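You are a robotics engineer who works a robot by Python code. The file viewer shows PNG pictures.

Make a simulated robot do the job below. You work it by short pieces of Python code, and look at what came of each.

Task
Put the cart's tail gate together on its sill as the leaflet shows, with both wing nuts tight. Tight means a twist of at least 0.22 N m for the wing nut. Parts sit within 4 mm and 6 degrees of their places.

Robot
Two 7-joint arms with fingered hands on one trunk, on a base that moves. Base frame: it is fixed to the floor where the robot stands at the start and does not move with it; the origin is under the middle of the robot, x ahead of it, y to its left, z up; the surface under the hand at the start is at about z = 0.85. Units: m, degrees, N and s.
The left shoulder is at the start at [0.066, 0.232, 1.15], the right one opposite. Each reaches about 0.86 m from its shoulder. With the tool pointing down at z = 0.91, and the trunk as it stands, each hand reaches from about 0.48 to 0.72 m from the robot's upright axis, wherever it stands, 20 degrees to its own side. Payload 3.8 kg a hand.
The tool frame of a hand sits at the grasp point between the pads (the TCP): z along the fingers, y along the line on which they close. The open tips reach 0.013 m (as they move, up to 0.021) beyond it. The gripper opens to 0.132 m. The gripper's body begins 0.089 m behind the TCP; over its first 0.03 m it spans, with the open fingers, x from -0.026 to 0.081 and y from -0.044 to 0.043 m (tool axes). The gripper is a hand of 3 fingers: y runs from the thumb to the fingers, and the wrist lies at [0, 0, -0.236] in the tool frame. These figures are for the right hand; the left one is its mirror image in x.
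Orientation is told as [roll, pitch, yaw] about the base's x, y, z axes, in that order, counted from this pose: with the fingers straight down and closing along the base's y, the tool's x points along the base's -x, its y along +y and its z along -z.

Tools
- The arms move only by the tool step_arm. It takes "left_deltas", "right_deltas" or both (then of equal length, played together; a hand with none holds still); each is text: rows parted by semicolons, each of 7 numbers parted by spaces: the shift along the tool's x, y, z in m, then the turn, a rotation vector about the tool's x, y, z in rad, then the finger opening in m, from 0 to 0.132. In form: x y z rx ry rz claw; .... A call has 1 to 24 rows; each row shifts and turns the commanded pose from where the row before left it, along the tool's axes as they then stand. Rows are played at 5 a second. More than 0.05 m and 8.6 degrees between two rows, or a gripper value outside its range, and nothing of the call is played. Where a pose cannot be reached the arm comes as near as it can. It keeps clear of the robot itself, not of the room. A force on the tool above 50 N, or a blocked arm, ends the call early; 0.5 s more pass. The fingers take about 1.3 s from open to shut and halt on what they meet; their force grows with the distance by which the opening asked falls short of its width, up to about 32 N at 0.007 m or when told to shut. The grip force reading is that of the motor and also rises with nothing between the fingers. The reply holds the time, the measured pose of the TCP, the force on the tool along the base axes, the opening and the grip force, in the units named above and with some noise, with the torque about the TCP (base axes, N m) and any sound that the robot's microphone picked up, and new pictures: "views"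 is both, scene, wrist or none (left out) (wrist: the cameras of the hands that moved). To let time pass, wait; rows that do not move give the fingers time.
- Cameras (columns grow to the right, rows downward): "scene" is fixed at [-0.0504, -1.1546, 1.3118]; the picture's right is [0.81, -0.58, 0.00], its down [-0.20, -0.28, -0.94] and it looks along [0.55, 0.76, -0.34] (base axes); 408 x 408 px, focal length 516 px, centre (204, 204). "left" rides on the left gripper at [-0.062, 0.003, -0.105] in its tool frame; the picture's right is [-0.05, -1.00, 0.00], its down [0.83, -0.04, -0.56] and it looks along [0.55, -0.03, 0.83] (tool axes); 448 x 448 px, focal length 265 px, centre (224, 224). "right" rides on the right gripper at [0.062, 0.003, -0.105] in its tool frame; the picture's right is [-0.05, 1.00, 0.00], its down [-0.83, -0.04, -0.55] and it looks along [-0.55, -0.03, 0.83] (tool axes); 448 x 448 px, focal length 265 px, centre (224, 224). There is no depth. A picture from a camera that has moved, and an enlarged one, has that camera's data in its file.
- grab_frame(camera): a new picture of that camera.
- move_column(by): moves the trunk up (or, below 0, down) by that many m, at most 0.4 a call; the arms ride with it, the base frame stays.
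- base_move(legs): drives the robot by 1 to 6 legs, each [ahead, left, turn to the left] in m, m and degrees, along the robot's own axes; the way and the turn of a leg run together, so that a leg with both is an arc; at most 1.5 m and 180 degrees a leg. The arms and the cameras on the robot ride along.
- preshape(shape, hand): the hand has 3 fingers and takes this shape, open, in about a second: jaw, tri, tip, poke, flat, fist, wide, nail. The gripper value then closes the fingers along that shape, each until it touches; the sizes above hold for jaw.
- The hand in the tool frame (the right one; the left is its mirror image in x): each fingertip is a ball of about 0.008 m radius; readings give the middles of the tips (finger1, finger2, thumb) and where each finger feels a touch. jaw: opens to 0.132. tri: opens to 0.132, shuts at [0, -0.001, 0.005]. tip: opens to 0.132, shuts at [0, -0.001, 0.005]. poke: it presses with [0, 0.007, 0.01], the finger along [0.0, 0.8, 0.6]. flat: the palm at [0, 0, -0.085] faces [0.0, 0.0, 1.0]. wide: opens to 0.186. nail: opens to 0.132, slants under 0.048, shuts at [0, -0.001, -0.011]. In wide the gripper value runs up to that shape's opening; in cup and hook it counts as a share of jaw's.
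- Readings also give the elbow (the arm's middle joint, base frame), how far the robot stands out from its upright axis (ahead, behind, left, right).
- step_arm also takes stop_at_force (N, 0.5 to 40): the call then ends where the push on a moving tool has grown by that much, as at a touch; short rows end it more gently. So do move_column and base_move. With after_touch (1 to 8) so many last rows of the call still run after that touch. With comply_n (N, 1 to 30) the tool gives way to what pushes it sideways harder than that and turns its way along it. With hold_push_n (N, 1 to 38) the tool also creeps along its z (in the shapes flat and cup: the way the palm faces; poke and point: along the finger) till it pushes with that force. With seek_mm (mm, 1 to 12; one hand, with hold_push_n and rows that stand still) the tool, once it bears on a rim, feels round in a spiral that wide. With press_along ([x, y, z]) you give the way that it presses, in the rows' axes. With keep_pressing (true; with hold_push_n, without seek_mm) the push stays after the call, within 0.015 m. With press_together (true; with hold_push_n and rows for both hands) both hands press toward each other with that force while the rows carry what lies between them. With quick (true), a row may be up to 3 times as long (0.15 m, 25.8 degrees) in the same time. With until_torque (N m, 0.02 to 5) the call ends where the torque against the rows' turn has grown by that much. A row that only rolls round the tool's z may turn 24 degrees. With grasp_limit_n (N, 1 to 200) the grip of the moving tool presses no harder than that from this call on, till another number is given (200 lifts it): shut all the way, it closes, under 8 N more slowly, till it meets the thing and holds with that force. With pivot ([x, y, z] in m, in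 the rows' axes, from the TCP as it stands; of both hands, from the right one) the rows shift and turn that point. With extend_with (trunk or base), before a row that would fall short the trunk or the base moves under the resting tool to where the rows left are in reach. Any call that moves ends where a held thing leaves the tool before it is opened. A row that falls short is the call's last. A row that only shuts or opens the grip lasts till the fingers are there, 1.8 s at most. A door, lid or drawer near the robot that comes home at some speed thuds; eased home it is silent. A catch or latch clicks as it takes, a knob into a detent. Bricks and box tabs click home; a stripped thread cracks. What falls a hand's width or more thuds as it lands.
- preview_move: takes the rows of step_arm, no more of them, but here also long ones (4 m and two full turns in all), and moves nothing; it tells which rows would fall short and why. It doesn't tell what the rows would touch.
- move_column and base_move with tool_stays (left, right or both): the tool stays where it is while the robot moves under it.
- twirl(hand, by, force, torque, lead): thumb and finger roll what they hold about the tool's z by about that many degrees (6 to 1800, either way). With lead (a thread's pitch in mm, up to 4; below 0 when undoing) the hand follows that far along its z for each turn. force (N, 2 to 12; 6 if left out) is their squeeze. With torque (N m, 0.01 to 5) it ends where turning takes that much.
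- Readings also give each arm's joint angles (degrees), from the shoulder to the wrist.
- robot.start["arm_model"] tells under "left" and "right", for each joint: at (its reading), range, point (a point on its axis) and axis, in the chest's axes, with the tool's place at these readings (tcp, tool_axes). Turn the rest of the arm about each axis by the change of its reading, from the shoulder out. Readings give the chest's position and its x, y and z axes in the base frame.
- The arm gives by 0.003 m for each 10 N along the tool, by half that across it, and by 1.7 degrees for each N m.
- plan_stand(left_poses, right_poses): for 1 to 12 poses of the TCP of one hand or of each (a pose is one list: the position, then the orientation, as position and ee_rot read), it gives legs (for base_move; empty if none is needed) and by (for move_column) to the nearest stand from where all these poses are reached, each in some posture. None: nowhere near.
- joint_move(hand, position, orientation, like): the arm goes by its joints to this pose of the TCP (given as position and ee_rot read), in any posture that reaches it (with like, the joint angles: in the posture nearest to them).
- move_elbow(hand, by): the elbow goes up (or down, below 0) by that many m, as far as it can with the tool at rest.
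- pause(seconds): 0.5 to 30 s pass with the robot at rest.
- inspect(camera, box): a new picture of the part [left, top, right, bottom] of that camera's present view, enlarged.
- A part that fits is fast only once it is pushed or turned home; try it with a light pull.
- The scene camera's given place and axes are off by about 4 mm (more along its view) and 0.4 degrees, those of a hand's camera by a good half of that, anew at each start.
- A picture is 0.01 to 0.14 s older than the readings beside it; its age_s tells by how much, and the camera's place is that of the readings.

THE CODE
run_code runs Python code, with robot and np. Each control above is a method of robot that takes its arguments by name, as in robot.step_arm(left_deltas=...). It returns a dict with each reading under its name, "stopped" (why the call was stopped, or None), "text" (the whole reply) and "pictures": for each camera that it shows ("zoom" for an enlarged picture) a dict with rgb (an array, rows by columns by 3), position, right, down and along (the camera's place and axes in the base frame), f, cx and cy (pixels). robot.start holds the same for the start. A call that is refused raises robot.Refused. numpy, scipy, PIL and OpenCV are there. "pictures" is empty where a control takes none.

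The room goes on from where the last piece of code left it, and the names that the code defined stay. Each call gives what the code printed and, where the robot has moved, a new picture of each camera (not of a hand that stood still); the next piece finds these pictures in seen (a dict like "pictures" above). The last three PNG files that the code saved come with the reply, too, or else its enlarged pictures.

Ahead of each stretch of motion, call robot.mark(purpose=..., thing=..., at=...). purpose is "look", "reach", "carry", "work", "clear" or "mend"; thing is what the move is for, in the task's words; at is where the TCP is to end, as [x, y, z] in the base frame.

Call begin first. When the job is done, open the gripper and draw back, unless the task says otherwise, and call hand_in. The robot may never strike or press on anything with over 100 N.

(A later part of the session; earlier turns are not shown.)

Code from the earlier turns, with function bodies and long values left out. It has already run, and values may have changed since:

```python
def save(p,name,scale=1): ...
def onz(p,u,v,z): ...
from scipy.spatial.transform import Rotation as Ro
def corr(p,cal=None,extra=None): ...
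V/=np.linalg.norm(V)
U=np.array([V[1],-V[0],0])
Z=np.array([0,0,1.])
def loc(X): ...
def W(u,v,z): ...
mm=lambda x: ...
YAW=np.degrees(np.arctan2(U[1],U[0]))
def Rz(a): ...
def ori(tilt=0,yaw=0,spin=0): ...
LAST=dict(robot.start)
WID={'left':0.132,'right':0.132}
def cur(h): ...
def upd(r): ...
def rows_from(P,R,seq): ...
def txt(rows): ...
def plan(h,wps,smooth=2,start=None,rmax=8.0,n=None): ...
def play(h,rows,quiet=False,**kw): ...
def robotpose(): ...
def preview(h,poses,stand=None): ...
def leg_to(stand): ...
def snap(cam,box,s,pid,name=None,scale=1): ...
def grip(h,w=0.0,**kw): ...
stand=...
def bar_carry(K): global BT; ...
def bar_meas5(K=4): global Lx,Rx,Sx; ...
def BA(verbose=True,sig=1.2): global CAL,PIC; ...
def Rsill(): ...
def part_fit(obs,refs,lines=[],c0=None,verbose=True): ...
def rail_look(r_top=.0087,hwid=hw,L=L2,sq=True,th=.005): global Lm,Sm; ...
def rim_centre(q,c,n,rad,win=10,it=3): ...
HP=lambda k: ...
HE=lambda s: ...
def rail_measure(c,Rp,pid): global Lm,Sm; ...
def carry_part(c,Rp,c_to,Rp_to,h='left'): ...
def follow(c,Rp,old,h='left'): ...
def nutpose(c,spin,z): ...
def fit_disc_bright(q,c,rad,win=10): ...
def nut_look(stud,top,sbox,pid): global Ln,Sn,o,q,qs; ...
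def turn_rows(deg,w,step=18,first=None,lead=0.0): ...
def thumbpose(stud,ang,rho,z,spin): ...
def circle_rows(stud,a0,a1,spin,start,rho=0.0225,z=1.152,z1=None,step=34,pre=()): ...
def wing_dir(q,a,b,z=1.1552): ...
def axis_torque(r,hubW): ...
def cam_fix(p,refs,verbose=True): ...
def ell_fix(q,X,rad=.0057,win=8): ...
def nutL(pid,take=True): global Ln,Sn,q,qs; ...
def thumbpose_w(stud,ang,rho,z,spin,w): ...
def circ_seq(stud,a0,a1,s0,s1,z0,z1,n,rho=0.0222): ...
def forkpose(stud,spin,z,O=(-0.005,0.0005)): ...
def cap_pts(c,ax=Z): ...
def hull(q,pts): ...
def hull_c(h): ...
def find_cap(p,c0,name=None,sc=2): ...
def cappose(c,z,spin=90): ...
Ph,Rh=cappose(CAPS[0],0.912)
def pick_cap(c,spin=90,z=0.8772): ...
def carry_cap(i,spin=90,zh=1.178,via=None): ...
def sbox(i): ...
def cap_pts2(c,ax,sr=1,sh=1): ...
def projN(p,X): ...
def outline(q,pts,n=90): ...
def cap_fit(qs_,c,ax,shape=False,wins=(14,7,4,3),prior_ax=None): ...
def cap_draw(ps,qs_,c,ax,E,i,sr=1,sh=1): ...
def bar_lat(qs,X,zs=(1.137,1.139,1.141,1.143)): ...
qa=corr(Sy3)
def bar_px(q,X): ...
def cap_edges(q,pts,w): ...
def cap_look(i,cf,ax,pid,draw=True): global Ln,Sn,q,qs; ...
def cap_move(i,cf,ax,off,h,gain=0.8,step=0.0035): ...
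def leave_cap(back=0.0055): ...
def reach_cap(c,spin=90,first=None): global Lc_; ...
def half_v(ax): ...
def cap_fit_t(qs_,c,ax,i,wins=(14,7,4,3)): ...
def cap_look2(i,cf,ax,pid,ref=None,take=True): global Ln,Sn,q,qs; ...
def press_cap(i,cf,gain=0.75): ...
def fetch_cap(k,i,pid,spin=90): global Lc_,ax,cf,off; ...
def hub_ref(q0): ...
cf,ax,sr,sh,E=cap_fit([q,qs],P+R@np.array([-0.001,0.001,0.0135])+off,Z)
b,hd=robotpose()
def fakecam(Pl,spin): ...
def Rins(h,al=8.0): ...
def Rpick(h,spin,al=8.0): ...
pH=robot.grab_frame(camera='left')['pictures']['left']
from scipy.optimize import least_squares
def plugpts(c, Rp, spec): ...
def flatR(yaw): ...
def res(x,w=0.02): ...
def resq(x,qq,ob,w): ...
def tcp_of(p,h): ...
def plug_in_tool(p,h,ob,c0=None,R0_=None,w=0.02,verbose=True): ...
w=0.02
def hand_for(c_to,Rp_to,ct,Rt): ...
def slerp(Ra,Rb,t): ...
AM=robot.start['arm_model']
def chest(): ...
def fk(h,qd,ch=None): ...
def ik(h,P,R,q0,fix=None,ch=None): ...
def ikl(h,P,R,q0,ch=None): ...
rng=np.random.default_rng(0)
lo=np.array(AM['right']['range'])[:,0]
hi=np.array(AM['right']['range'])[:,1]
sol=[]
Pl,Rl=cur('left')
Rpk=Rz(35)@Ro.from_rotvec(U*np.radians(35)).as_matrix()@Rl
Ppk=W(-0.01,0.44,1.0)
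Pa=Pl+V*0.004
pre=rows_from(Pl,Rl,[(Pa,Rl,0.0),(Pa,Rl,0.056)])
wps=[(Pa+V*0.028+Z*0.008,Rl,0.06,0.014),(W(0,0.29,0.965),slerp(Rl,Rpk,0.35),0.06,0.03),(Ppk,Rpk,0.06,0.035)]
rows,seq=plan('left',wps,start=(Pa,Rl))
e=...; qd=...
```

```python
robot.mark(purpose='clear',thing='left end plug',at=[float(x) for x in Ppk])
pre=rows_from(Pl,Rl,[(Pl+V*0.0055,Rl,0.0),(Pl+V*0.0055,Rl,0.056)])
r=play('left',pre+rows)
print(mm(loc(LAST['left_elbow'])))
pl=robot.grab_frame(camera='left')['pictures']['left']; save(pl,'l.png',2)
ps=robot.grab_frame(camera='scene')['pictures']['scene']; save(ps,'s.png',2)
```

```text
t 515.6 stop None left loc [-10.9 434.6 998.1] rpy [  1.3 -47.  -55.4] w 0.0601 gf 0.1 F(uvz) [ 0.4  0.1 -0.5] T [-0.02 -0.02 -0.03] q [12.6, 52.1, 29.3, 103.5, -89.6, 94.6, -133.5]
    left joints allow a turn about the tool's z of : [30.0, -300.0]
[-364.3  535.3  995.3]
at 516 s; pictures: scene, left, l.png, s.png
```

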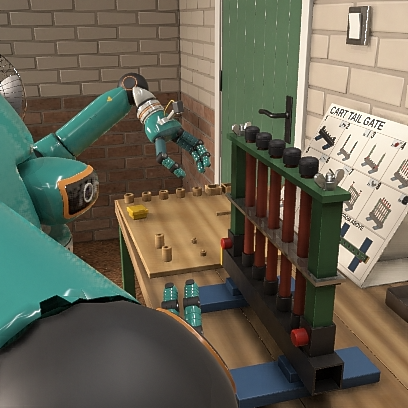

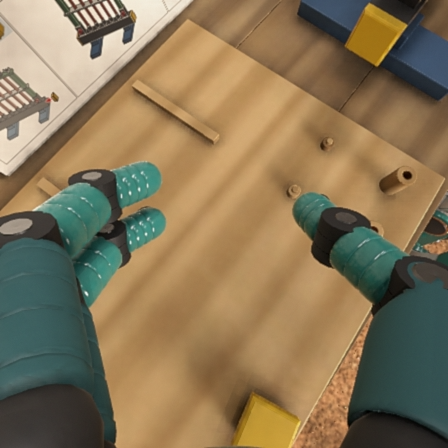

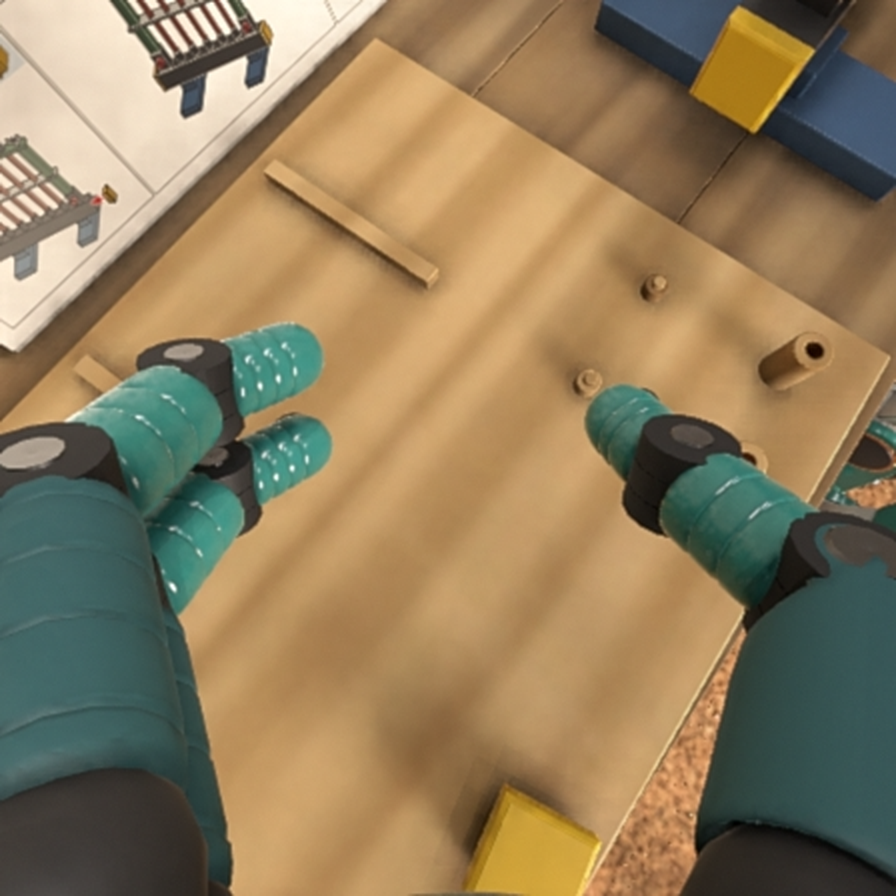

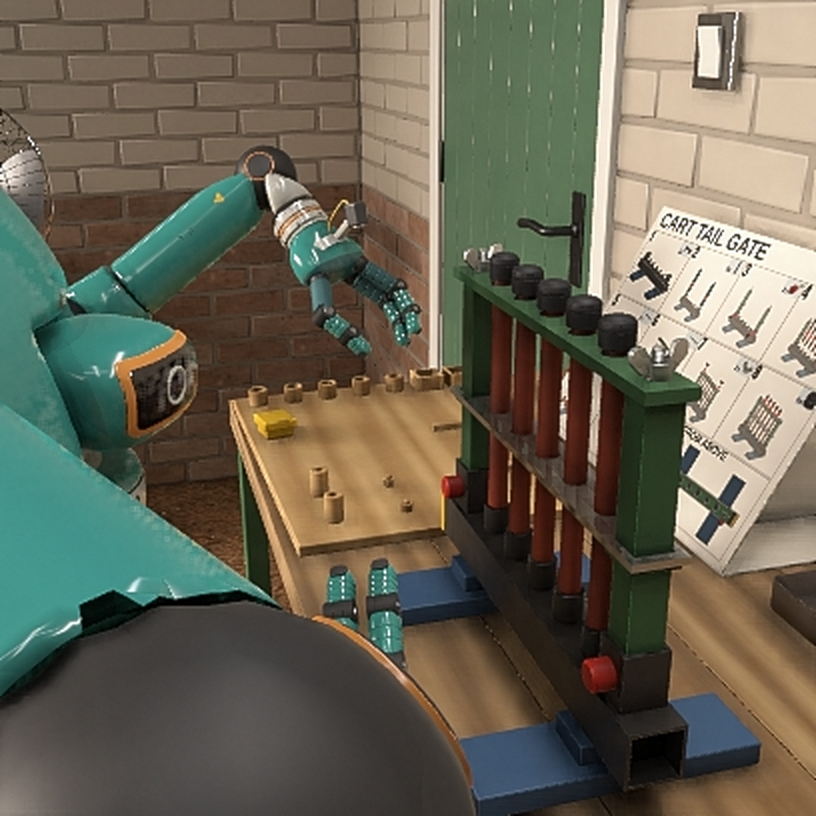

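```python
print('fan base',mm(loc(onz(corr(pH),248,299,0.02))))
stand=(-0.47,0.28,-1.3)
b,hd=robotpose(); print(mm(loc(b)),hd-YAW, leg_to(stand))
sh=W(stand[0],stand[1],0)-b; sh[2]=0
c_,Rc_=chest(); ch2=(c_+sh,Rc_)
qa=np.array(LAST['right_joint angles'])
Ph=W(-0.124,0.527,0.935); Rh=Rpick('right',102)
qb,e=ik('right',Ph,Rh,np.array([101,7,-89,86,-87,66,85.]),1.22,ch2); print(np.round(qb),e,mm(loc(fk('right',qb,ch2)[2][3])))
for t in np.linspace(0,1,9):
    P,R,pts=fk('right',qa+(qb-qa)*t,ch2)
    print(round(t,2),mm(loc(P)),'z',np.round(Rsill().T@R[:,2],2),'x',np.round(Rsill().T@R[:,0],2),'elbow',mm(loc(pts[3])))
P0,R0_,_=fk('right',qa,ch2)
print(np.degrees(Ro.from_matrix(R0_.T@Rh).magnitude()))
qd=qa.copy()
for t in np.linspace(0,1,9):
    P=P0+(Ph-P0)*t+Z*0.05*np.sin(np.pi*t); R=slerp(R0_,Rh,t)
    qd,e=ikl('right',P,R,qd,ch2); pts=fk('right',qd,ch2)[2]
    print(round(t,2),mm(loc(P)),np.round(qd),round(e,1),'z',np.round(Rsill().T@R[:,2],2),'elbow',mm(loc(pts[3])),'wrist',mm(loc(P-R[:,2]*0.236)))
```

```text
Traceback (most recent call last):
  File "code232", line 1, in <module>
    print('fan base',mm(loc(onz(corr(pH),248,299,0.02))))
                                ~~~~^^^^
  File "code7", line 15, in corr
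    c=(CAL if cal is None else cal)[p['cam']]
                                    ~^^^^^^^
KeyError: 'cam'
at 516 s; pictures: none, as the robot has not moved
```

```python
print('fan base',mm(loc(onz(pH,248,299,0.02))))
stand=(-0.47,0.28,-1.3)
b,hd=robotpose(); print(mm(loc(b)),hd-YAW, leg_to(stand))
sh=W(stand[0],stand[1],0)-b; sh[2]=0
c_,Rc_=chest(); ch2=(c_+sh,Rc_)
qa=np.array(LAST['right_joint angles'])
Ph=W(-0.124,0.527,0.935); Rh=Rpick('right',102)
qb,e=ik('right',Ph,Rh,np.array([101,7,-89,86,-87,66,85.]),1.22,ch2); print(np.round(qb),e,mm(loc(fk('right',qb,ch2)[2][3])))
for t in np.linspace(0,1,9):
    P,R,pts=fk('right',qa+(qb-qa)*t,ch2)
    print(round(t,2),mm(loc(P)),'z',np.round(Rsill().T@R[:,2],2),'x',np.round(Rsill().T@R[:,0],2),'elbow',mm(loc(pts[3])))
P0,R0_,_=fk('right',qa,ch2)
print(np.degrees(Ro.from_matrix(R0_.T@Rh).magnitude()))
qd=qa.copy()
for t in np.linspace(0,1,9):
    P=P0+(Ph-P0)*t+Z*0.05*np.sin(np.pi*t); R=slerp(R0_,Rh,t)
    qd,e=ikl('right',P,R,qd,ch2); pts=fk('right',qd,ch2)[2]
    print(round(t,2),mm(loc(P)),np.round(qd),round(e,1),'z',np.round(Rsill().T@R[:,2],2),'elbow',mm(loc(pts[3])),'wrist',mm(loc(P-R[:,2]*0.236)))
```

```text
fan base [-575.3 1893.2   20. ]
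[-443.    38.4    0. ] -1.3080521973077381 [-0.03245481777186319, 0.24097232633562737, 0.00805219730773743]
[109.  -4. -84.  63. -77.  71.  74.] 2.183594401894951e-05 [-165.9  204.2 1220. ]
0.0 [-180.1  100.8  963.5] z [0.25 0.95 0.21] x [-0.94  0.29 -0.19] elbow [-299.8 -248.5 1178.3]
0.12 [-200.4  159.7  968.1] z [-0.16  0.96  0.21] x [-0.95 -0.09 -0.31] elbow [-247.1 -213.4 1165. ]
0.25 [-218.   203.6  958.4] z [-0.51  0.85  0.1 ] x [-0.8  -0.43 -0.42] elbow [-200.4 -167.3 1160.2]
0.38 [-222.5  240.4  939.3] z [-0.74  0.67 -0.12] x [-0.55 -0.69 -0.47] elbow [-162.8 -112.4 1162.7]
0.5 [-210.6  279.1  918.6] z [-0.81  0.46 -0.37] x [-0.28 -0.85 -0.45] elbow [-136.7  -51.  1171.2]
0.62 [-186.2  326.5  904.3] z [-0.73  0.28 -0.62] x [-0.04 -0.93 -0.37] elbow [-123.6   14.2 1183.5]
0.75 [-157.7  385.3  902. ] z [-0.54  0.17 -0.82] x [ 0.11 -0.96 -0.27] elbow [-124.3   80.3 1197.3]
0.88 [-134.4  453.8  913. ] z [-0.29  0.12 -0.95] x [ 0.19 -0.97 -0.18] elbow [-138.8  144.5 1210.3]
1.0 [-124.  527.  935.] z [-0.03  0.14 -0.99] x [ 0.21 -0.97 -0.14] elbow [-165.9  204.2 1220. ]
129.38256113318866
0.0 [-180.1  100.8  963.5] [  68.   79. -124.  115.   46.   71.  -10.] 0.0 z [0.25 0.95 0.21] elbow [-299.8 -248.5 1178.3] wrist [-239.1 -122.3  914. ]
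0.12 [-173.1  154.1  979. ] [  79.   78. -123.  120.   41.   56.  -10.] 0.0 z [0.08 0.99 0.06] elbow [-277.3 -235.7 1206.4] wrist [-192.8  -80.6  964.9]
0.25 [-166.1  207.4  991.7] [  89.   74. -120.  123.   35.   42.   -6.] 0.0 z [-0.06  0.99 -0.12] elbow [-248.6 -213.4 1232.5] wrist [-151.8  -26.5 1019.7]
0.38 [-159.1  260.7  999. ] [ 100.   66. -119.  122.   28.   31.    2.] 0.0 z [-0.17  0.93 -0.31] elbow [-209.4 -169.6 1266.1] wrist [-118.9   40.  1072.6]
0.5 [-152.1  313.9  999.2] [ 113.   53. -121.  118.   22.   25.   11.] 0.0 z [-0.24  0.83 -0.5 ] elbow [-174.3  -96.4 1312. ] wrist [ -96.1  118.  1118.3]
0.62 [-145.   367.2  991.9] [ 122.   39. -121.  111.   10.   24.   25.] 0.0 z [-0.26  0.69 -0.68] elbow [-160.3   -7.5 1349. ] wrist [ -84.6  205.4 1152.7]
0.75 [-138.   420.5  977.5] [ 130.   23. -121.  100.   -1.   27.   37.] 0.0 z [-0.23  0.51 -0.83] elbow [-170.3   90.7 1369.7] wrist [ -84.8  299.6 1173. ]
0.88 [-131.   473.7  957.7] [ 134.    8. -120.   84.  -14.   36.   49.] 0.0 z [-0.15  0.32 -0.93] elbow [-191.9  177.2 1357.2] wrist [ -96.1  397.2 1178.2]
1.0 [-124.  527.  935.] [ 130.   -8. -114.   63.  -34.   52.   59.] 0.0 z [-0.03  0.14 -0.99] elbow [-211.1  244.5 1303. ] wrist [-117.2  494.9 1168.7]
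at 516 s; pictures: none, as the robot has not moved
```

```python
robot.mark(purpose='reach',thing='end plug for the right end of the sill',at=[float(x) for x in W(-0.124,0.527,0.8845)])
r=robot.base_move(legs=[[-0.03,0.241,0]]); upd(r)
print(r['stopped'],r.get('heard'))
b,hd=robotpose(); print(mm(loc(b)),hd-YAW)
for h in ['left','right']: print(h,mm(loc(cur(h)[0])),LAST[h+'_joint angles'],LAST[h+'_shape'],LAST[h+'_gripper_width'],WID[h])
P0,R0_=cur('right')
N=20
seq=[]
for k in range(1,N+1):
    t=k/N; t=0.5*t+0.5*(0.5-0.5*np.cos(np.pi*t))
    seq.append((P0+(Ph-P0)*t+(Z*0.045-U*0.045)*np.sin(np.pi*t),slerp(R0_,Rh,t),0.132+(0.066-0.132)*min(1,t*1.3)))
rows=rows_from(P0,R0_,seq); A=np.array(rows); print(np.round(np.linalg.norm(A[:,:3],axis=1).max(),4),np.round(np.degrees(np.linalg.norm(A[:,3:6],axis=1).max()),2))
print(robot.preview_move(right_deltas=txt(rows))['text'][:400])
qd=np.array(LAST['right_joint angles'])
for s in seq[1::2]:
    qd,e=ikl('right',s[0],s[1],qd); pts=fk('right',qd)[2]
    print(mm(loc(s[0])),np.round(qd),round(e,1),'elbow',mm(loc(pts[3])),'wrist',mm(loc(s[0]-s[1][:,2]*0.236)))
```

```text
None None
[-462.4  273.4    0. ] -1.2080521973077403
left [ -34.   670.  1000.2] [12.6, 52.1, 29.4, 103.5, -89.5, 94.6, -133.5] tri 0.0601 0.06
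right [-177.6   96.2  962.2] [68.4, 79.2, -124.4, 115.1, 45.6, 70.7, -10.1] jaw 0.1318 0.132
0.0282 8.3
every row is in reach
right fingertips at the last pose, as now bent (base frame): [[0.423, -0.122, 0.929], [0.427, -0.098, 0.932], [0.572, -0.132, 0.932]]
[-183.   123.   969.2] [  73.   79. -124.  119.   43.   63.  -12.] 0.0 elbow [-290.8 -250.4 1189.7] wrist [-222.4 -107.3  936. ]
[-189.8  159.8  978.3] [  80.   79. -124.  123.   40.   52.  -13.] 0.0 elbow [-278.  -242.5 1207.9] wrist [-203.2  -75.7  971.1]
[-196.1  205.2  987.4] [  89.   75. -123.  128.   37.   39.  -12.] 0.0 elbow [-253.4 -223.9 1231.3] wrist [-181.4  -28.6 1016.2]
[-199.   256.8  993.5] [ 100.   67. -121.  130.   35.   26.   -9.] 0.0 elbow [-214.2 -182.9 1263.1] wrist [-159.5   35.7 1066. ]
[-195.8  311.6  993.6] [ 112.   54. -120.  128.   28.   17.    3.] 0.0 elbow [-174.8 -108.9 1307.5] wrist [-139.9  115.5 1112.5]
[-185.4  366.4  986.6] [ 123.   38. -120.  119.   14.   16.   22.] 0.0 elbow [-160.7   -8.8 1354.3] wrist [-125.   205.2 1148. ]
[-169.7  418.   974. ] [ 133.   22. -122.  106.    7.   22.   33.] 0.0 elbow [-178.8   96.1 1382.8] wrist [-116.2  295.9 1168.8]
[-152.1  463.3  959.2] [ 139.    7. -124.   91.    1.   30.   40.] 0.0 elbow [-207.3  178.9 1378. ] wrist [-113.1  378.6 1175.9]
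[-136.1  500.2  945.4] [ 141.   -5. -125.   75.   -5.   40.   44.] 0.0 elbow [-230.3  234.8 1351.5] wrist [-114.2  446.2 1174.1]
[-124.  527.  935.] [ 139.  -13. -125.   61.  -11.   49.   47.] 0.0 elbow [-242.4  267.  1316.8] wrist [-117.2  494.9 1168.7]
at 518 s; pictures: scene, right, left
```

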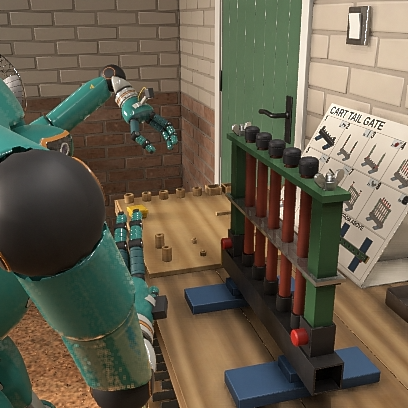

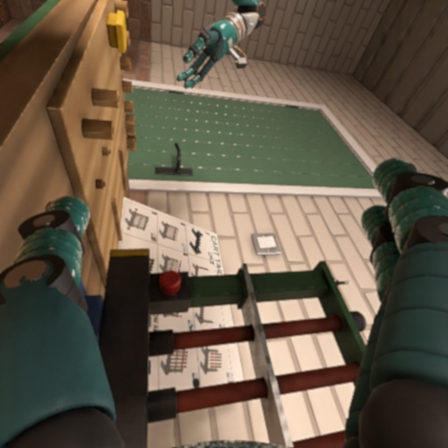

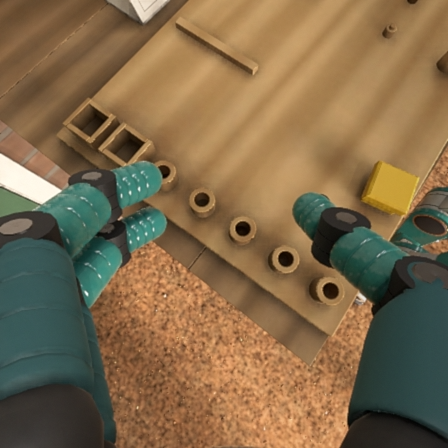

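```python
pn=snap('left',[354,150,428,224],6,'PN0','z.png',2)
```

```text
at 518 s; pictures: z.png
```

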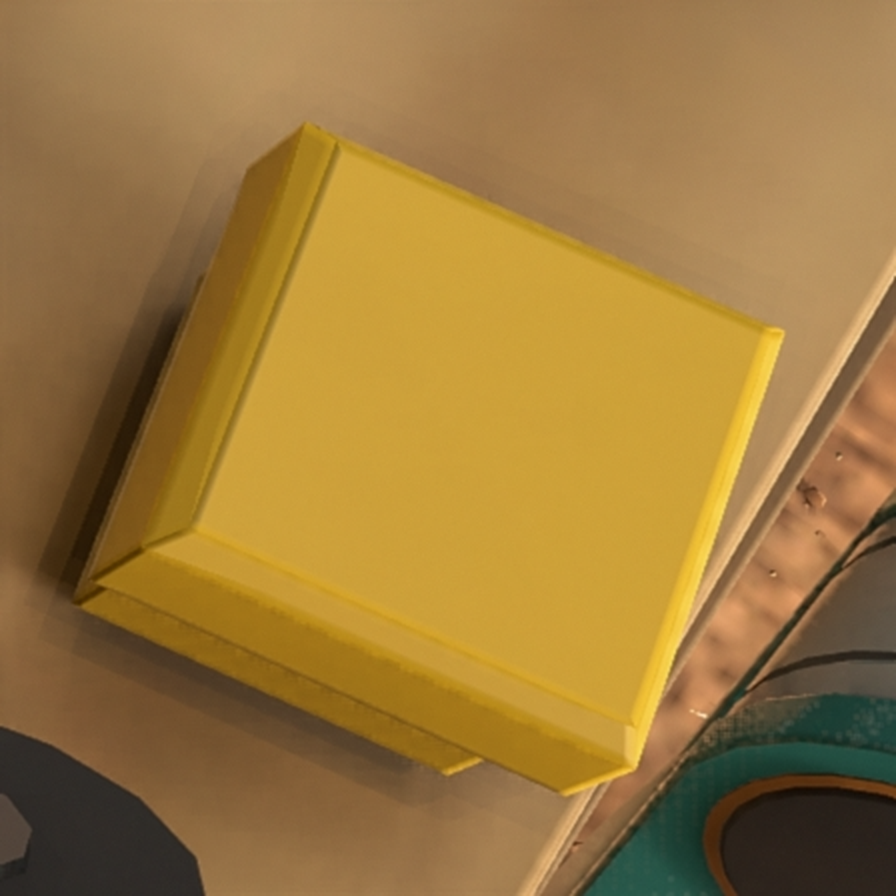

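```python
qn=corr(pn)
obn=[((1,-1),(305/2,123/2)),((-1,-1),(783/2,330/2)),((-1,1),(636/2,768/2)),((1,1),(145/2,547/2))]
sn=least_squares(lambda x:resq([x[0],x[1],0.884,x[2]],qn,obn,0.02),[-0.124,0.527,12],x_scale=[.001,.001,1]); print(np.round(sn.x,4),np.round(sn.fun,1))
assert abs(sn.x[0]+0.124)<0.012 and abs(sn.x[1]-0.527)<0.012 and abs(sn.x[2]-12)<6
Ph=W(sn.x[0],sn.x[1],0.912); Rh=Rpick('right',90+sn.x[2])
P0,R0_=cur('right')
N=21; seq=[]
for k in range(1,N+1):
    t=k/N; t=0.5*t+0.5*(0.5-0.5*np.cos(np.pi*t))
    seq.append((P0+(Ph-P0)*t+(Z*0.05-U*0.045)*np.sin(np.pi*t)+Z*0.035*np.sin(np.pi*t**4),slerp(R0_,Rh,t),0.132+(0.064-0.132)*min(1,t*1.3)))
rows=rows_from(P0,R0_,seq); A=np.array(rows); print(np.round(np.linalg.norm(A[:,:3],axis=1).max(),4),np.round(np.degrees(np.linalg.norm(A[:,3:6],axis=1).max()),2))
for s in seq[-5:]: print(mm(loc(s[0])))
t_=robot.preview_move(right_deltas=txt(rows))['text']; print(t_[:100])
assert t_.startswith('every row')
r=play('right',rows)
print(mm(loc(LAST['right_elbow'])),LAST['right_fingertips'])
pa=snap('right',[166,120,278,232],4,'PN1','z.png',2)
```

```text
[-0.1239  0.529  11.5673] [-0.5 -1.4  1.8 -0.6  0.9  1.1 -2.2  0.7]
0.0268 7.91
[-150.3  469.   974.6]
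[-142.5  487.4  962. ]
[-135.3  503.6  946. ]
[-129.1  517.5  928.6]
[-123.9  529.   912. ]
every row is in reach
right fingertips at the last pose, as now bent (base frame): [[0.424, -0.119, 
t 523.7 stop None right loc [-124.5  529.   914.9] rpy [ -0.2  -7.9 101.5] w 0.0636 gf 0.1 F(uvz) [ 0.  -0.1  0.5] T [-0.01  0.01  0.01] q [141.6, -19.5, -135.2, 59.3, 6.1, 47.0, 38.1]
    right joints allow a turn about the tool's z of : [140.0, -240.0]
[-265.7  289.7 1307.4] [[0.0117, 0.04, 0.0049], [-0.0119, 0.0394, 0.0047], [0.0001, -0.0412, 0.0042]]
at 524 s; pictures: scene, right, z.png
```

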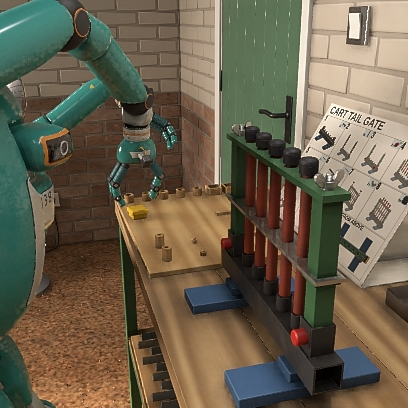

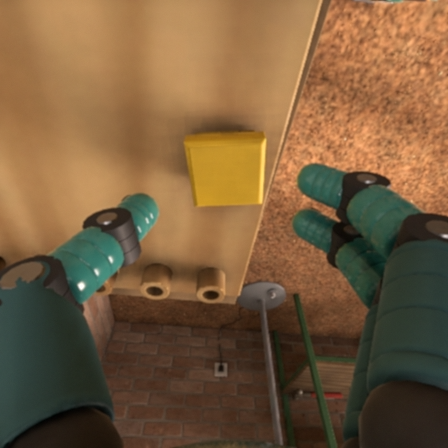

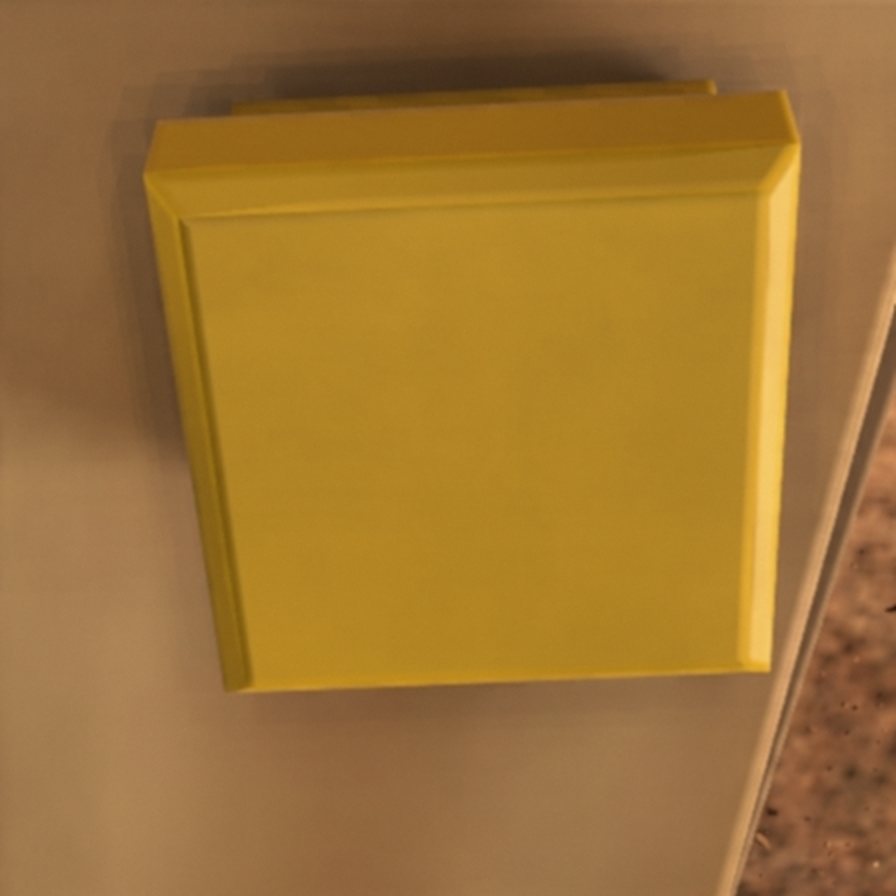

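```python
qa_=corr(pa)
oba=[((1,-1),(144/2,176/2)),((-1,-1),(801/2,143/2)),((-1,1),(770/2,671/2)),((1,1),(225/2,691/2))]
sa=least_squares(lambda x:resq(x,qa_,oba,0.02),[-0.124,0.529,0.884,12],x_scale=[.001,.001,.001,1]); print(np.round(sa.x,4),np.round(sa.fun,1))
Pp,R_=tcp_of(pa,'right'); print(mm(loc(Pp)))
cN=W(*sa.x[:3]); yawN=sa.x[3]; RpN=flatR(yawN)
Pg=cN-RpN[:,1]*0.0006+Z*0.0004
d=Pg-Pp; print(mm(Rsill().T@d))
assert np.linalg.norm(d[:2])<0.006 and abs(sa.x[2]-0.884)<0.003
Pr,Rr=cur('right'); dl=d.copy(); dl[:2]*=0.8
rows,seq=plan('right',[(Pr+dl,Rpick('right',90+yawN),0.055,0.007)])
t_=robot.preview_move(right_deltas=txt(rows))['text']; print(t_[:200])
assert t_.startswith('every row')
r=play('right',rows,stop_at_force=6)
pb=snap('right',[160,140,272,252],4,'PN2','z.png',2)
```

```text
[-0.1254  0.5267  0.8831 11.2553] [ 0.2 -0.6 -0.3  0.2 -0.1 -0.2  0.1  0.7]
[-124.8  527.4  914. ]
[ -0.4  -1.3 -30.5]
every row is in reach
right fingertips at the last pose, as now bent (base frame): [[0.457, -0.125, 0.876], [0.46, -0.102, 0.879], [0.538, -0.127, 0.878]]
t 525.8 stop None right loc [-124.4  527.7  883.3] rpy [  0.1  -8.2 101.5] w 0.0549 gf 0.0 F(uvz) [-0.   0.1 -1.1] T [-0.03 -0.03  0.  ] q [134.8, -17.6, -129.4, 59.0, -9.5, 44.8, 46.2]
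    right joints allow a turn about the tool's z of : [130.0, -240.0]
at 526 s; pictures: scene, right, z.png
```

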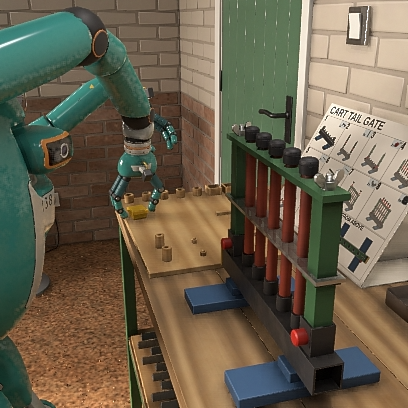

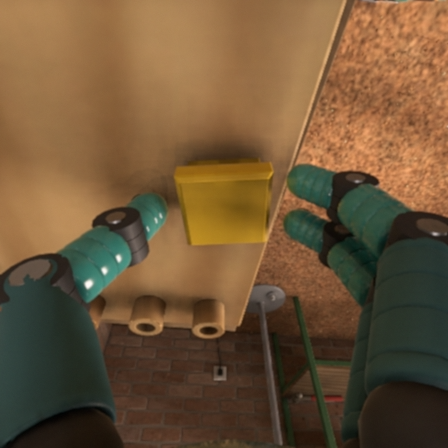

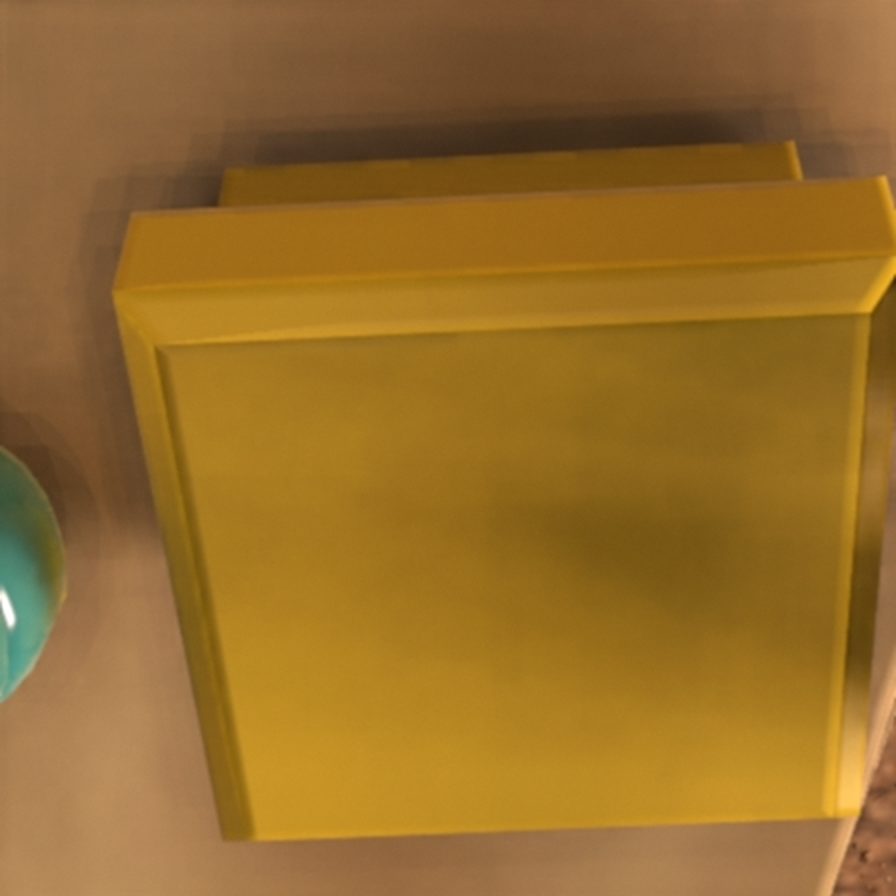

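```python
obb=[((w,-w,0),(113/2,292/2)),((-w,w,0),(861/2,818/2)),((w,w,0),(222/2,841/2)),((w,-w,-0.0078),(132/2,212/2)),((-w,-w,-0.0078),(886/2,176/2))]
cb,Rpb,ctb,Rtb=plug_in_tool(pb,'right',obb,cN,flatR(yawN))
print('tips along the plug axis below the side top',[round(float(-(Rtb[:,2]@(np.array(t)-ctb)))*1000,1) for t in LAST['right_fingertips']])
dd=[-(Rtb[:,2]@(np.array(t)-ctb)) for t in LAST['right_fingertips']]
if 0.0005<min(dd) and max(dd)<0.0075:
    r=grip('right',0.0,grasp_limit_n=18)
    pc_=snap('right',[168,140,280,252],4,'PN3','z.png',2)
```

```text
c loc [-125.1  528.1  882.8] in tool [0.2 0.3 0.2] rot(uvz) [0.1 0.2 0.1] res [-0.4 -0.9 -0.2 -0.6  0.4  0.4 -0.1  0.5  0.4  0.6]
tips along the plug axis below the side top [6.6, 3.0, 3.8]
t 527.4 stop None right loc [-124.3  527.7  883.1] rpy [  0.1  -8.2 101.5] w 0.0359 gf 18.5 F(uvz) [ 0.2  0.7 -0.9] T [-0.01  0.02 -0.03] q [134.8, -17.6, -129.4, 59.0, -9.4, 44.8, 46.2]
    left_mean force : [0.19, -0.16, 0.03]
    right_mean force : [-0.04, -0.02, 0.18]
    right_touch : [[0.0117, 0.0199, 0.0047], [-0.0122, 0.0201, 0.0045], [0.0001, -0.0208, 0.0037]]
    right joints allow a turn about the tool's z of : [130.0, -240.0]
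at 527 s; pictures: scene, right, z.png
```

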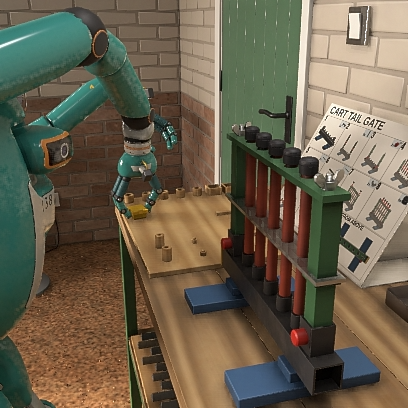

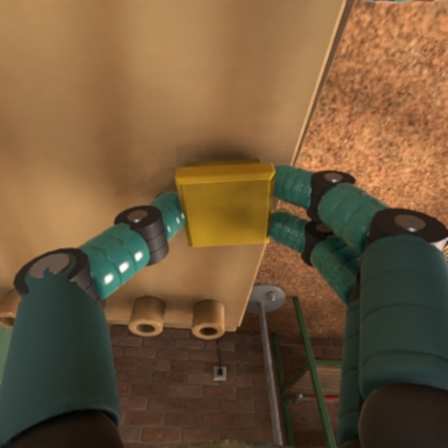

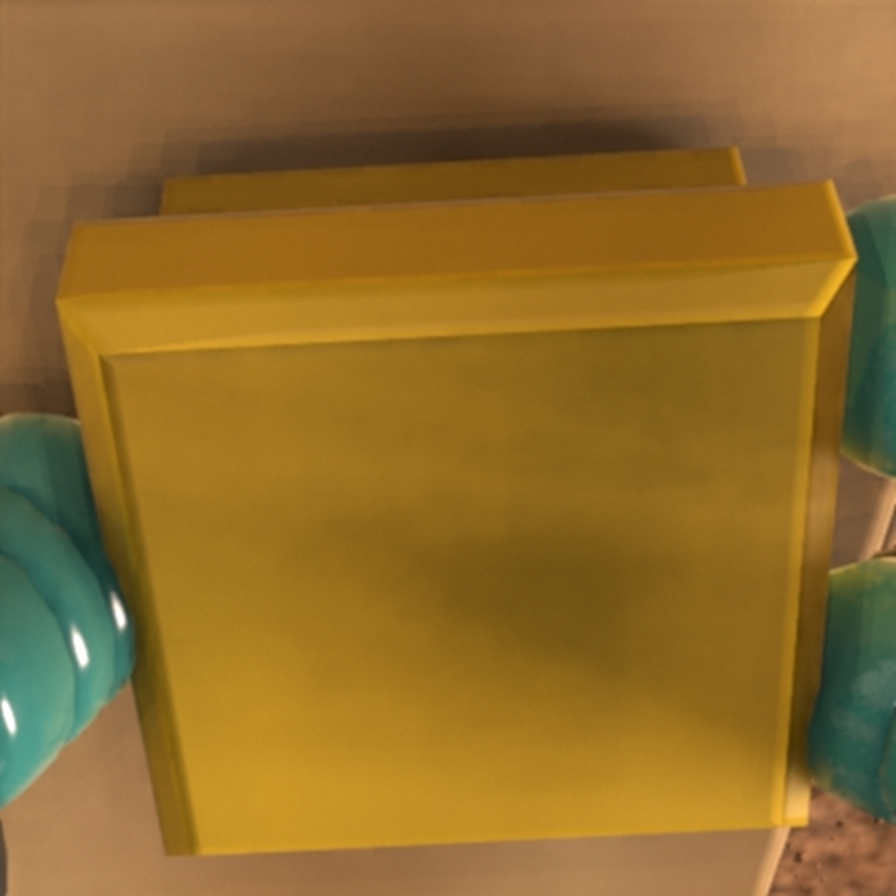

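```python
obc=[((w,-w,0),(57/2,302/2)),((-w,-w,0),(857/2,259/2)),((-w,w,0),(807/2,826/2)),((w,w,0),(166/2,855/2)),((w,-w,-0.0078),(75/2,223/2)),((-w,-w,-0.0078),(832/2,180/2))]
cc,Rpc,ctR,RtR=plug_in_tool(pc_,'right',obc,cN,flatR(yawN))
# plug axes at the right end: e3 = -V (out of the cap), e2 = down (away from the camera), e1 = e2 x e3
RpR=np.array([np.cross(-Z,-V),-Z,-V]).T
Pe,Re=hand_for(W(0,-0.232,0.905),RpR,ctR,RtR)
print(mm(loc(Pe)),np.round(Rsill().T@Re,3).T, np.degrees(Ro.from_matrix(Re.T@Rins('right')).magnitude()))
Pr,Rr=cur('right')
Plift=W(-0.17,0.44,0.97); Rlift=Rz(-15)@Rr
rowsA,seqA=plan('right',[(Pr+Z*0.025,Rr,0.0,0.012),(Plift,Rlift,0.0,0.028)])
print(len(rowsA),robot.preview_move(right_deltas=txt(rowsA))['text'][:100])
qd=np.array(LAST['right_joint angles'])
for s in seqA: qd,e=ikl('right',s[0],s[1],qd)
print(np.round(qd),mm(loc(fk('right',qd)[2][3])))
stand=(-0.455,0.04,-1.2); b,hd=robotpose(); print(leg_to(stand))
sh=W(stand[0],stand[1],0)-b; sh[2]=0
c_,Rc_=chest(); ch2=(c_+sh,Rc_)
qa=qd.copy()
qb,e=ik('right',W(-0.07,-0.255,0.94),Re,np.array([69,66,-106,69,18,77,134.]),1.17,ch2); print(np.round(qb),e)
for t in np.linspace(0,1,11):
    P,R,pts=fk('right',qa+(qb-qa)*t,ch2)
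    print(round(t,2),mm(loc(P)),'z',np.round(Rsill().T@R[:,2],2),'x',np.round(Rsill().T@R[:,0],2),'elbow',mm(loc(pts[3])),'wrist',mm(loc(P-R[:,2]*0.236)))
```

```text
c loc [-125.6  528.   883.4] in tool [ 0.1  0.9 -0.6] rot(uvz) [ 0.6 -0.4  0.1] res [-0.2 -0.6 -0.  -0.4  0.2 -0.7  0.2  0.3 -0.3  0.2  0.3  1.2]
[  -0.9 -231.4  904.8] [[-0.001  0.134  0.991]
 [ 1.    -0.01   0.002]
 [ 0.01   0.991 -0.134]] 0.658367693278978
9 every row is in reach
right fingertips at the last pose, as now bent (base frame): [[0.396, -0.186, 
[ 156.    0. -126.   96.   -3.   31.   57.] [-280.1  229.1 1419. ]
[0.012417619216423387, -0.23361542991046952, 0.008052197307740983]
[ 61.  80. -94.  79.  10.  79. 138.] 2.2640632942432326e-05
0.0 [-162.5  206.2  970. ] z [ 0.01  0.14 -0.99] x [-0.06 -0.99 -0.14] elbow [-272.6   -4.7 1419. ] wrist [-164.1  172.6 1203.6]
0.1 [-167.1  210.4  985.7] z [-0.17  0.25 -0.95] x [-0.33 -0.93 -0.19] elbow [-223.5  -51.1 1409.1] wrist [-126.1  150.3 1210.2]
0.2 [-158.4  204.7 1003.3] z [-0.32  0.38 -0.87] x [-0.57 -0.81 -0.14] elbow [-181.7 -102.6 1387.5] wrist [ -82.8  115.9 1208.5]
0.3 [-138.3  187.  1018. ] z [-0.42  0.5  -0.76] x [-0.75 -0.66 -0.02] elbow [-150.6 -157.9 1356.5] wrist [ -38.8   68.7 1196.3]
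0.4 [-110.9  156.  1026. ] z [-0.47  0.62 -0.62] x [-0.86 -0.49  0.17] elbow [-132.9 -215.2 1319.3] wrist [   0.8    9.1 1173.1]
0.5 [ -81.3  111.4 1025.1] z [-0.47  0.73 -0.49] x [-0.87 -0.31  0.37] elbow [-129.9 -272.4 1279.6] wrist [  30.5  -61.8 1140.2]
0.6 [ -55.1   53.7 1015.2] z [-0.43  0.83 -0.36] x [-0.8  -0.16  0.58] elbow [-141.7 -327.4 1241.4] wrist [  45.9 -141.8 1100.5]
0.7 [-37.8 -15.  997.8] z [-0.34  0.9  -0.26] x [-0.65 -0.04  0.75] elbow [-167.2 -378.3 1208.5] wrist [  43.6 -228.1 1058.4]
0.8 [-33.4 -91.9 976.4] z [-0.24  0.95 -0.18] x [-0.46  0.06  0.89] elbow [-203.8 -423.2 1184.1] wrist [  22.2 -317.2 1019.3]
0.9 [ -44.1 -173.3  955.5] z [-0.11  0.98 -0.14] x [-0.23  0.11  0.97] elbow [-248.2 -460.6 1170.8] wrist [ -17.5 -405.4  988.7]
1.0 [ -70. -255.  940.] z [ 0.01  0.99 -0.13] x [-0.    0.13  0.99] elbow [-296.3 -489.3 1170. ] wrist [ -72.4 -488.9  971.7]
at 527 s; pictures: scene
```

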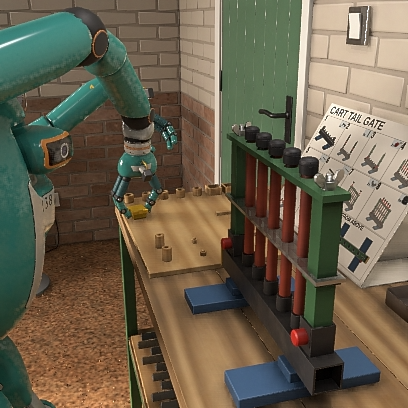

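```python
def Rsw(theta,spin): return Ro.from_rotvec(U*np.radians(theta)).as_matrix()@ori(0,0,spin)
print(np.degrees(Ro.from_matrix(Rsw(82,-90).T@Re).magnitude()))
Plift=W(-0.172,0.40,0.975); Rlift=Rsw(16,52)
rowsA,seqA=plan('right',[(Pr+Z*0.025,Rr,0.0,0.012),(W(-0.15,0.485,0.955),slerp(Rr,Rlift,0.4),0.0,0.025),(Plift,Rlift,0.0,0.028)])
t_=robot.preview_move(right_deltas=txt(rowsA))['text']; print(len(rowsA),t_[:60])
qd=np.array(LAST['right_joint angles'])
for s in seqA: qd,e=ikl('right',s[0],s[1],qd)
print(np.round(qd),mm(loc(fk('right',qd)[2][3])))
from scipy.interpolate import PchipInterpolator as Pc
def sweepR(P0,R0):
    l0=loc(P0); le=loc(Pe)
    ks=[0,7,13,17,21,24]
    pts=np.array([l0,[-0.168,0.0,0.982],[-0.155,-0.16,0.968],[-0.105,-0.245,0.945],[-0.022,-0.252,0.916],le])
    f=Pc(ks,pts); seq=[]
    E0=Rsw(16,52).T@R0; E1=Rsw(82,-90).T@Re
    for k in range(1,25):
        t=min(1,k/20.0)
        R=Rsw(16+66*t,52-142*t)@slerp(E0,E1,t)
        seq.append((W(*f(k)),R,0.0))
    return seq
seqB=sweepR(Plift+sh,Rlift)
A=np.array(rows_from(Plift+sh,Rlift,seqB)); print(np.round(np.linalg.norm(A[:,:3],axis=1).max(),4),np.round(np.degrees(np.linalg.norm(A[:,3:6],axis=1).max()),2))
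for s in seqB[1::2]:
    qd,e=ikl('right',s[0],s[1],qd,ch2); pts=fk('right',qd,ch2)[2]
    print(mm(loc(s[0])),np.round(qd),round(e,1),'elbow',mm(loc(pts[3])),'wrist',mm(loc(s[0]-s[1][:,2]*0.236)))
```

```text
0.6583676932789788
11 every row is in reach
right fingertips at the last pose, as 
[ 155.    9. -130.  110.   11.   19.   73.] [-270.3  187.3 1443. ]
0.0299 7.84
[-166.7  120.9  979.2] [ 151.   21. -131.  122.   14.    9.   74.] 0.0 elbow [-233.8 -113.8 1450.9] wrist [-166.5   30.1 1197.1]
[-167.7   73.8  981.3] [ 143.   35. -133.  131.   15.    3.   74.] 0.0 elbow [-207.7 -198.6 1438.9] wrist [-167.3  -41.7 1187.1]
[-168.   25.  982.] [ 136.   50. -136.  137.   15.    1.   74.] 0.0 elbow [-203.8 -291.  1411.5] wrist [-167.5 -113.6 1173. ]
[-167.6  -26.1  981.4] [ 131.   65. -141.  138.   15.    7.   73.] 0.0 elbow [-229.3 -371.7 1381.4] wrist [-167.2 -185.9 1155. ]
[-164.4  -81.3  977.6] [ 127.   78. -147.  135.    8.   18.   81.] 0.0 elbow [-272.4 -432.9 1350.7] wrist [-164.2 -260.2 1131.4]
[-158.7 -135.3  971.4] [ 120.   89. -147.  128.    3.   32.   90.] 0.0 elbow [-313.1 -471.6 1317.9] wrist [-158.9 -331.  1103.4]
[-147.9 -185.9  963.7] [ 113.   91. -147.  117.    8.   47.   93.] 0.0 elbow [-322.5 -482.2 1299.8] wrist [-148.6 -395.5 1072.2]
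[-120.9 -234.3  951.6] [ 104.   86. -145.  101.   18.   64.   98.] 0.0 elbow [-294.7 -476.5 1278.7] wrist [-122.1 -455.  1035.3]
[ -85.2 -247.9  937.8] [  94.   76. -142.   87.   27.   76.  107.] 0.0 elbow [-251.6 -458.9 1244.9] wrist [ -87.  -476.7  995.7]
[ -37.8 -251.5  922.1] [  84.   65. -138.   69.   36.   89.  122.] 0.0 elbow [-212.8 -432.2 1192.1] wrist [ -40.3 -485.4  953.7]
[ -12.2 -249.   911.4] [  81.   61. -137.   60.   39.   92.  125.] 0.0 elbow [-199.1 -417.  1169. ] wrist [ -14.7 -482.9  943.1]
[  -0.9 -231.4  904.8] [  81.   58. -136.   58.   40.   91.  125.] 0.0 elbow [-191.1 -407.1 1161.8] wrist [  -3.3 -465.2  936.5]
at 527 s; pictures: scene
```

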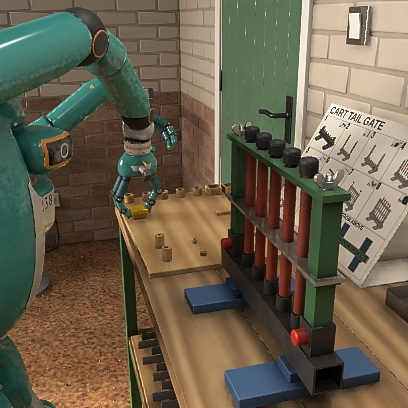

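```python
Plift=W(-0.172,0.41,0.97); Rlift=Rsw(28,60)
rowsA,seqA=plan('right',[(Pr+Z*0.025,Rr,0.0,0.012),(W(-0.15,0.485,0.955),slerp(Rr,Rlift,0.4),0.0,0.025),(Plift,Rlift,0.0,0.028)])
t_=robot.preview_move(right_deltas=txt(rowsA))['text']; print(len(rowsA),t_[:60])
assert t_.startswith('every row')
robot.mark(purpose='carry',thing='end plug to the right end of the sill',at=[float(x) for x in hand_for(W(0,-0.1878,0.905),RpR,ctR,RtR)[0]])
r=play('right',rowsA)
print('elbow',mm(loc(LAST['right_elbow'])))
Pq,Rq=cur('right'); wr=loc(Pq-Rq[:,2]*0.236); el=loc(LAST['right_elbow']); print('wrist',mm(wr))
assert r['stopped'] is None and LAST['right_gripper_width']>0.03 and wr[0]<-0.14 and (el[0]<-0.14 or el[2]>1.3)
r=robot.base_move(legs=[[0.012,-0.234,0]]); upd(r)
print(r['stopped'],r.get('heard'))
b,hd=robotpose(); print(mm(loc(b)),hd-YAW)
for h in ['left','right']: print(h,mm(loc(cur(h)[0])),LAST[h+'_joint angles'],LAST[h+'_gripper_width'])
def sweepR(P0,R0):
    l0=loc(P0); le=loc(Pe)
    ks=[0,7,13,17,21,24]
    pts=np.array([l0,[-0.162,0.01,0.975],[-0.15,-0.16,0.962],[-0.105,-0.245,0.942],[-0.022,-0.252,0.916],le])
    f=Pc(ks,pts); seq=[]
    E0=Rsw(28,60).T@R0; E1=Rsw(82,-90).T@Re
    for k in range(1,25):
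        t=min(1,k/21.0)
        R=Rsw(28+54*(1-(1-t)**2.2),60-150*(0.75*t+0.25*t*t*(3-2*t)))@slerp(E0,E1,t)
        seq.append((W(*f(k)),R,0.0))
    return seq
P0,R0_=cur('right'); seqB=sweepR(P0,R0_); rowsB=rows_from(P0,R0_,seqB)
A=np.array(rowsB); print(np.round(np.linalg.norm(A[:,:3],axis=1).max(),4),np.round(np.degrees(np.linalg.norm(A[:,3:6],axis=1).max()),2))
print(robot.preview_move(right_deltas=txt(rowsB))['text'][:300])
qd=np.array(LAST['right_joint angles'])
for s in seqB[1::2]:
    qd,e=ikl('right',s[0],s[1],qd); pts=fk('right',qd)[2]
    print(mm(loc(s[0])),np.round(qd),round(e,1),'elbow',mm(loc(pts[3])),'wrist',mm(loc(s[0]-s[1][:,2]*0.236)))
```

```text
11 every row is in reach
right fingertips at the last pose, as 
t 530.0 stop None right loc [-173.5  408.1  969. ] rpy [ 14.6 -23.8  56.7] w 0.0358 gf 18.1 F(uvz) [-0.1  0.2  0.2] T [-0.02 -0.03  0.03] q [143.8, 17.7, -124.8, 116.2, -4.6, 4.8, 71.9]
    right_touch : [[0.0124, 0.0197, 0.0051], [-0.0118, 0.0204, 0.0046], [0.0, -0.0194, 0.0039]]
    right joints allow a turn about the tool's z of : [170.0, -310.0]
elbow [-218.   131.8 1423.7]
wrist [-174.4  298.4 1178. ]
None None
[-453.9   39.1    0. ] -1.4080521973077396
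left [-27.5 436.3 998.5] [12.6, 52.1, 29.3, 103.5, -89.5, 94.6, -133.5] 0.0601
right [-166.6  173.7  968.7] [143.7, 17.6, -124.7, 116.1, -4.7, 5.0, 71.9] 0.0358
0.0301 8.5
every row is in reach
right fingertips at the last pose, as now bent (base frame): [[0.377, -0.878, 0.916], [0.376, -0.881, 0.892], [0.327, -0.862, 0.904]]
[-166.1  130.6  972.6] [ 132.   33. -124.  127.   -7.   -5.   71.] 0.0 elbow [-173.7 -200.2 1393.5] wrist [-166.6  -15.5 1157.9]
[-164.8   84.4  974.4] [ 118.   49. -121.  133.  -11.   -5.   69.] 0.0 elbow [-166.3 -308.2 1338.5] wrist [-164.6  -90.2 1133.2]
[-163.    35.4  975. ] [ 102.   65. -114.  135.  -11.    2.   68.] 0.0 elbow [-201.5 -402.5 1278.5] wrist [-162.3 -160.2 1107. ]
[-160.9  -17.1  974.5] [  88.   78. -107.  133.   -3.   15.   65.] 0.0 elbow [-256.7 -461.  1241.8] wrist [-159.9 -227.6 1081.2]
[-157.9  -76.2  970.8] [  81.   86. -106.  127.    5.   30.   65.] 0.0 elbow [-300.4 -487.3 1235.8] wrist [-156.9 -296.6 1055.2]
[-153.2 -134.3  965.1] [  78.   90. -110.  118.   10.   46.   73.] 0.0 elbow [-322.6 -497.  1236. ] wrist [-152.5 -361.  1030.7]
[-143.7 -186.2  958.2] [  77.   90. -113.  108.   12.   59.   84.] 0.0 elbow [-325.8 -498.8 1231.7] wrist [-143.5 -416.6 1009.1]
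[-119.6 -234.4  947.7] [  75.   86. -115.   94.   15.   72.   97.] 0.0 elbow [-309.5 -493.5 1218.3] wrist [-120.1 -466.9  988.2]
[ -85.7 -247.9  935.6] [  75.   79. -117.   83.   19.   78.  110.] 0.0 elbow [-279.7 -479.4 1198.7] wrist [ -87.1 -481.4  969.9]
[ -38.  -251.5  921.6] [  76.   69. -122.   68.   27.   86.  123.] 0.0 elbow [-236.6 -449.3 1175.9] wrist [ -40.1 -485.4  953.4]
[ -12.2 -249.   911.6] [  75.   63. -122.   58.   29.   89.  130.] 0.0 elbow [-218.7 -431.2 1155.7] wrist [ -14.7 -482.9  943.3]
[  -0.9 -231.4  904.8] [  75.   60. -121.   57.   30.   88.  131.] 0.0 elbow [-209.9 -421.1 1148.2] wrist [  -3.3 -465.2  936.5]
at 533 s; pictures: scene, right, left
```

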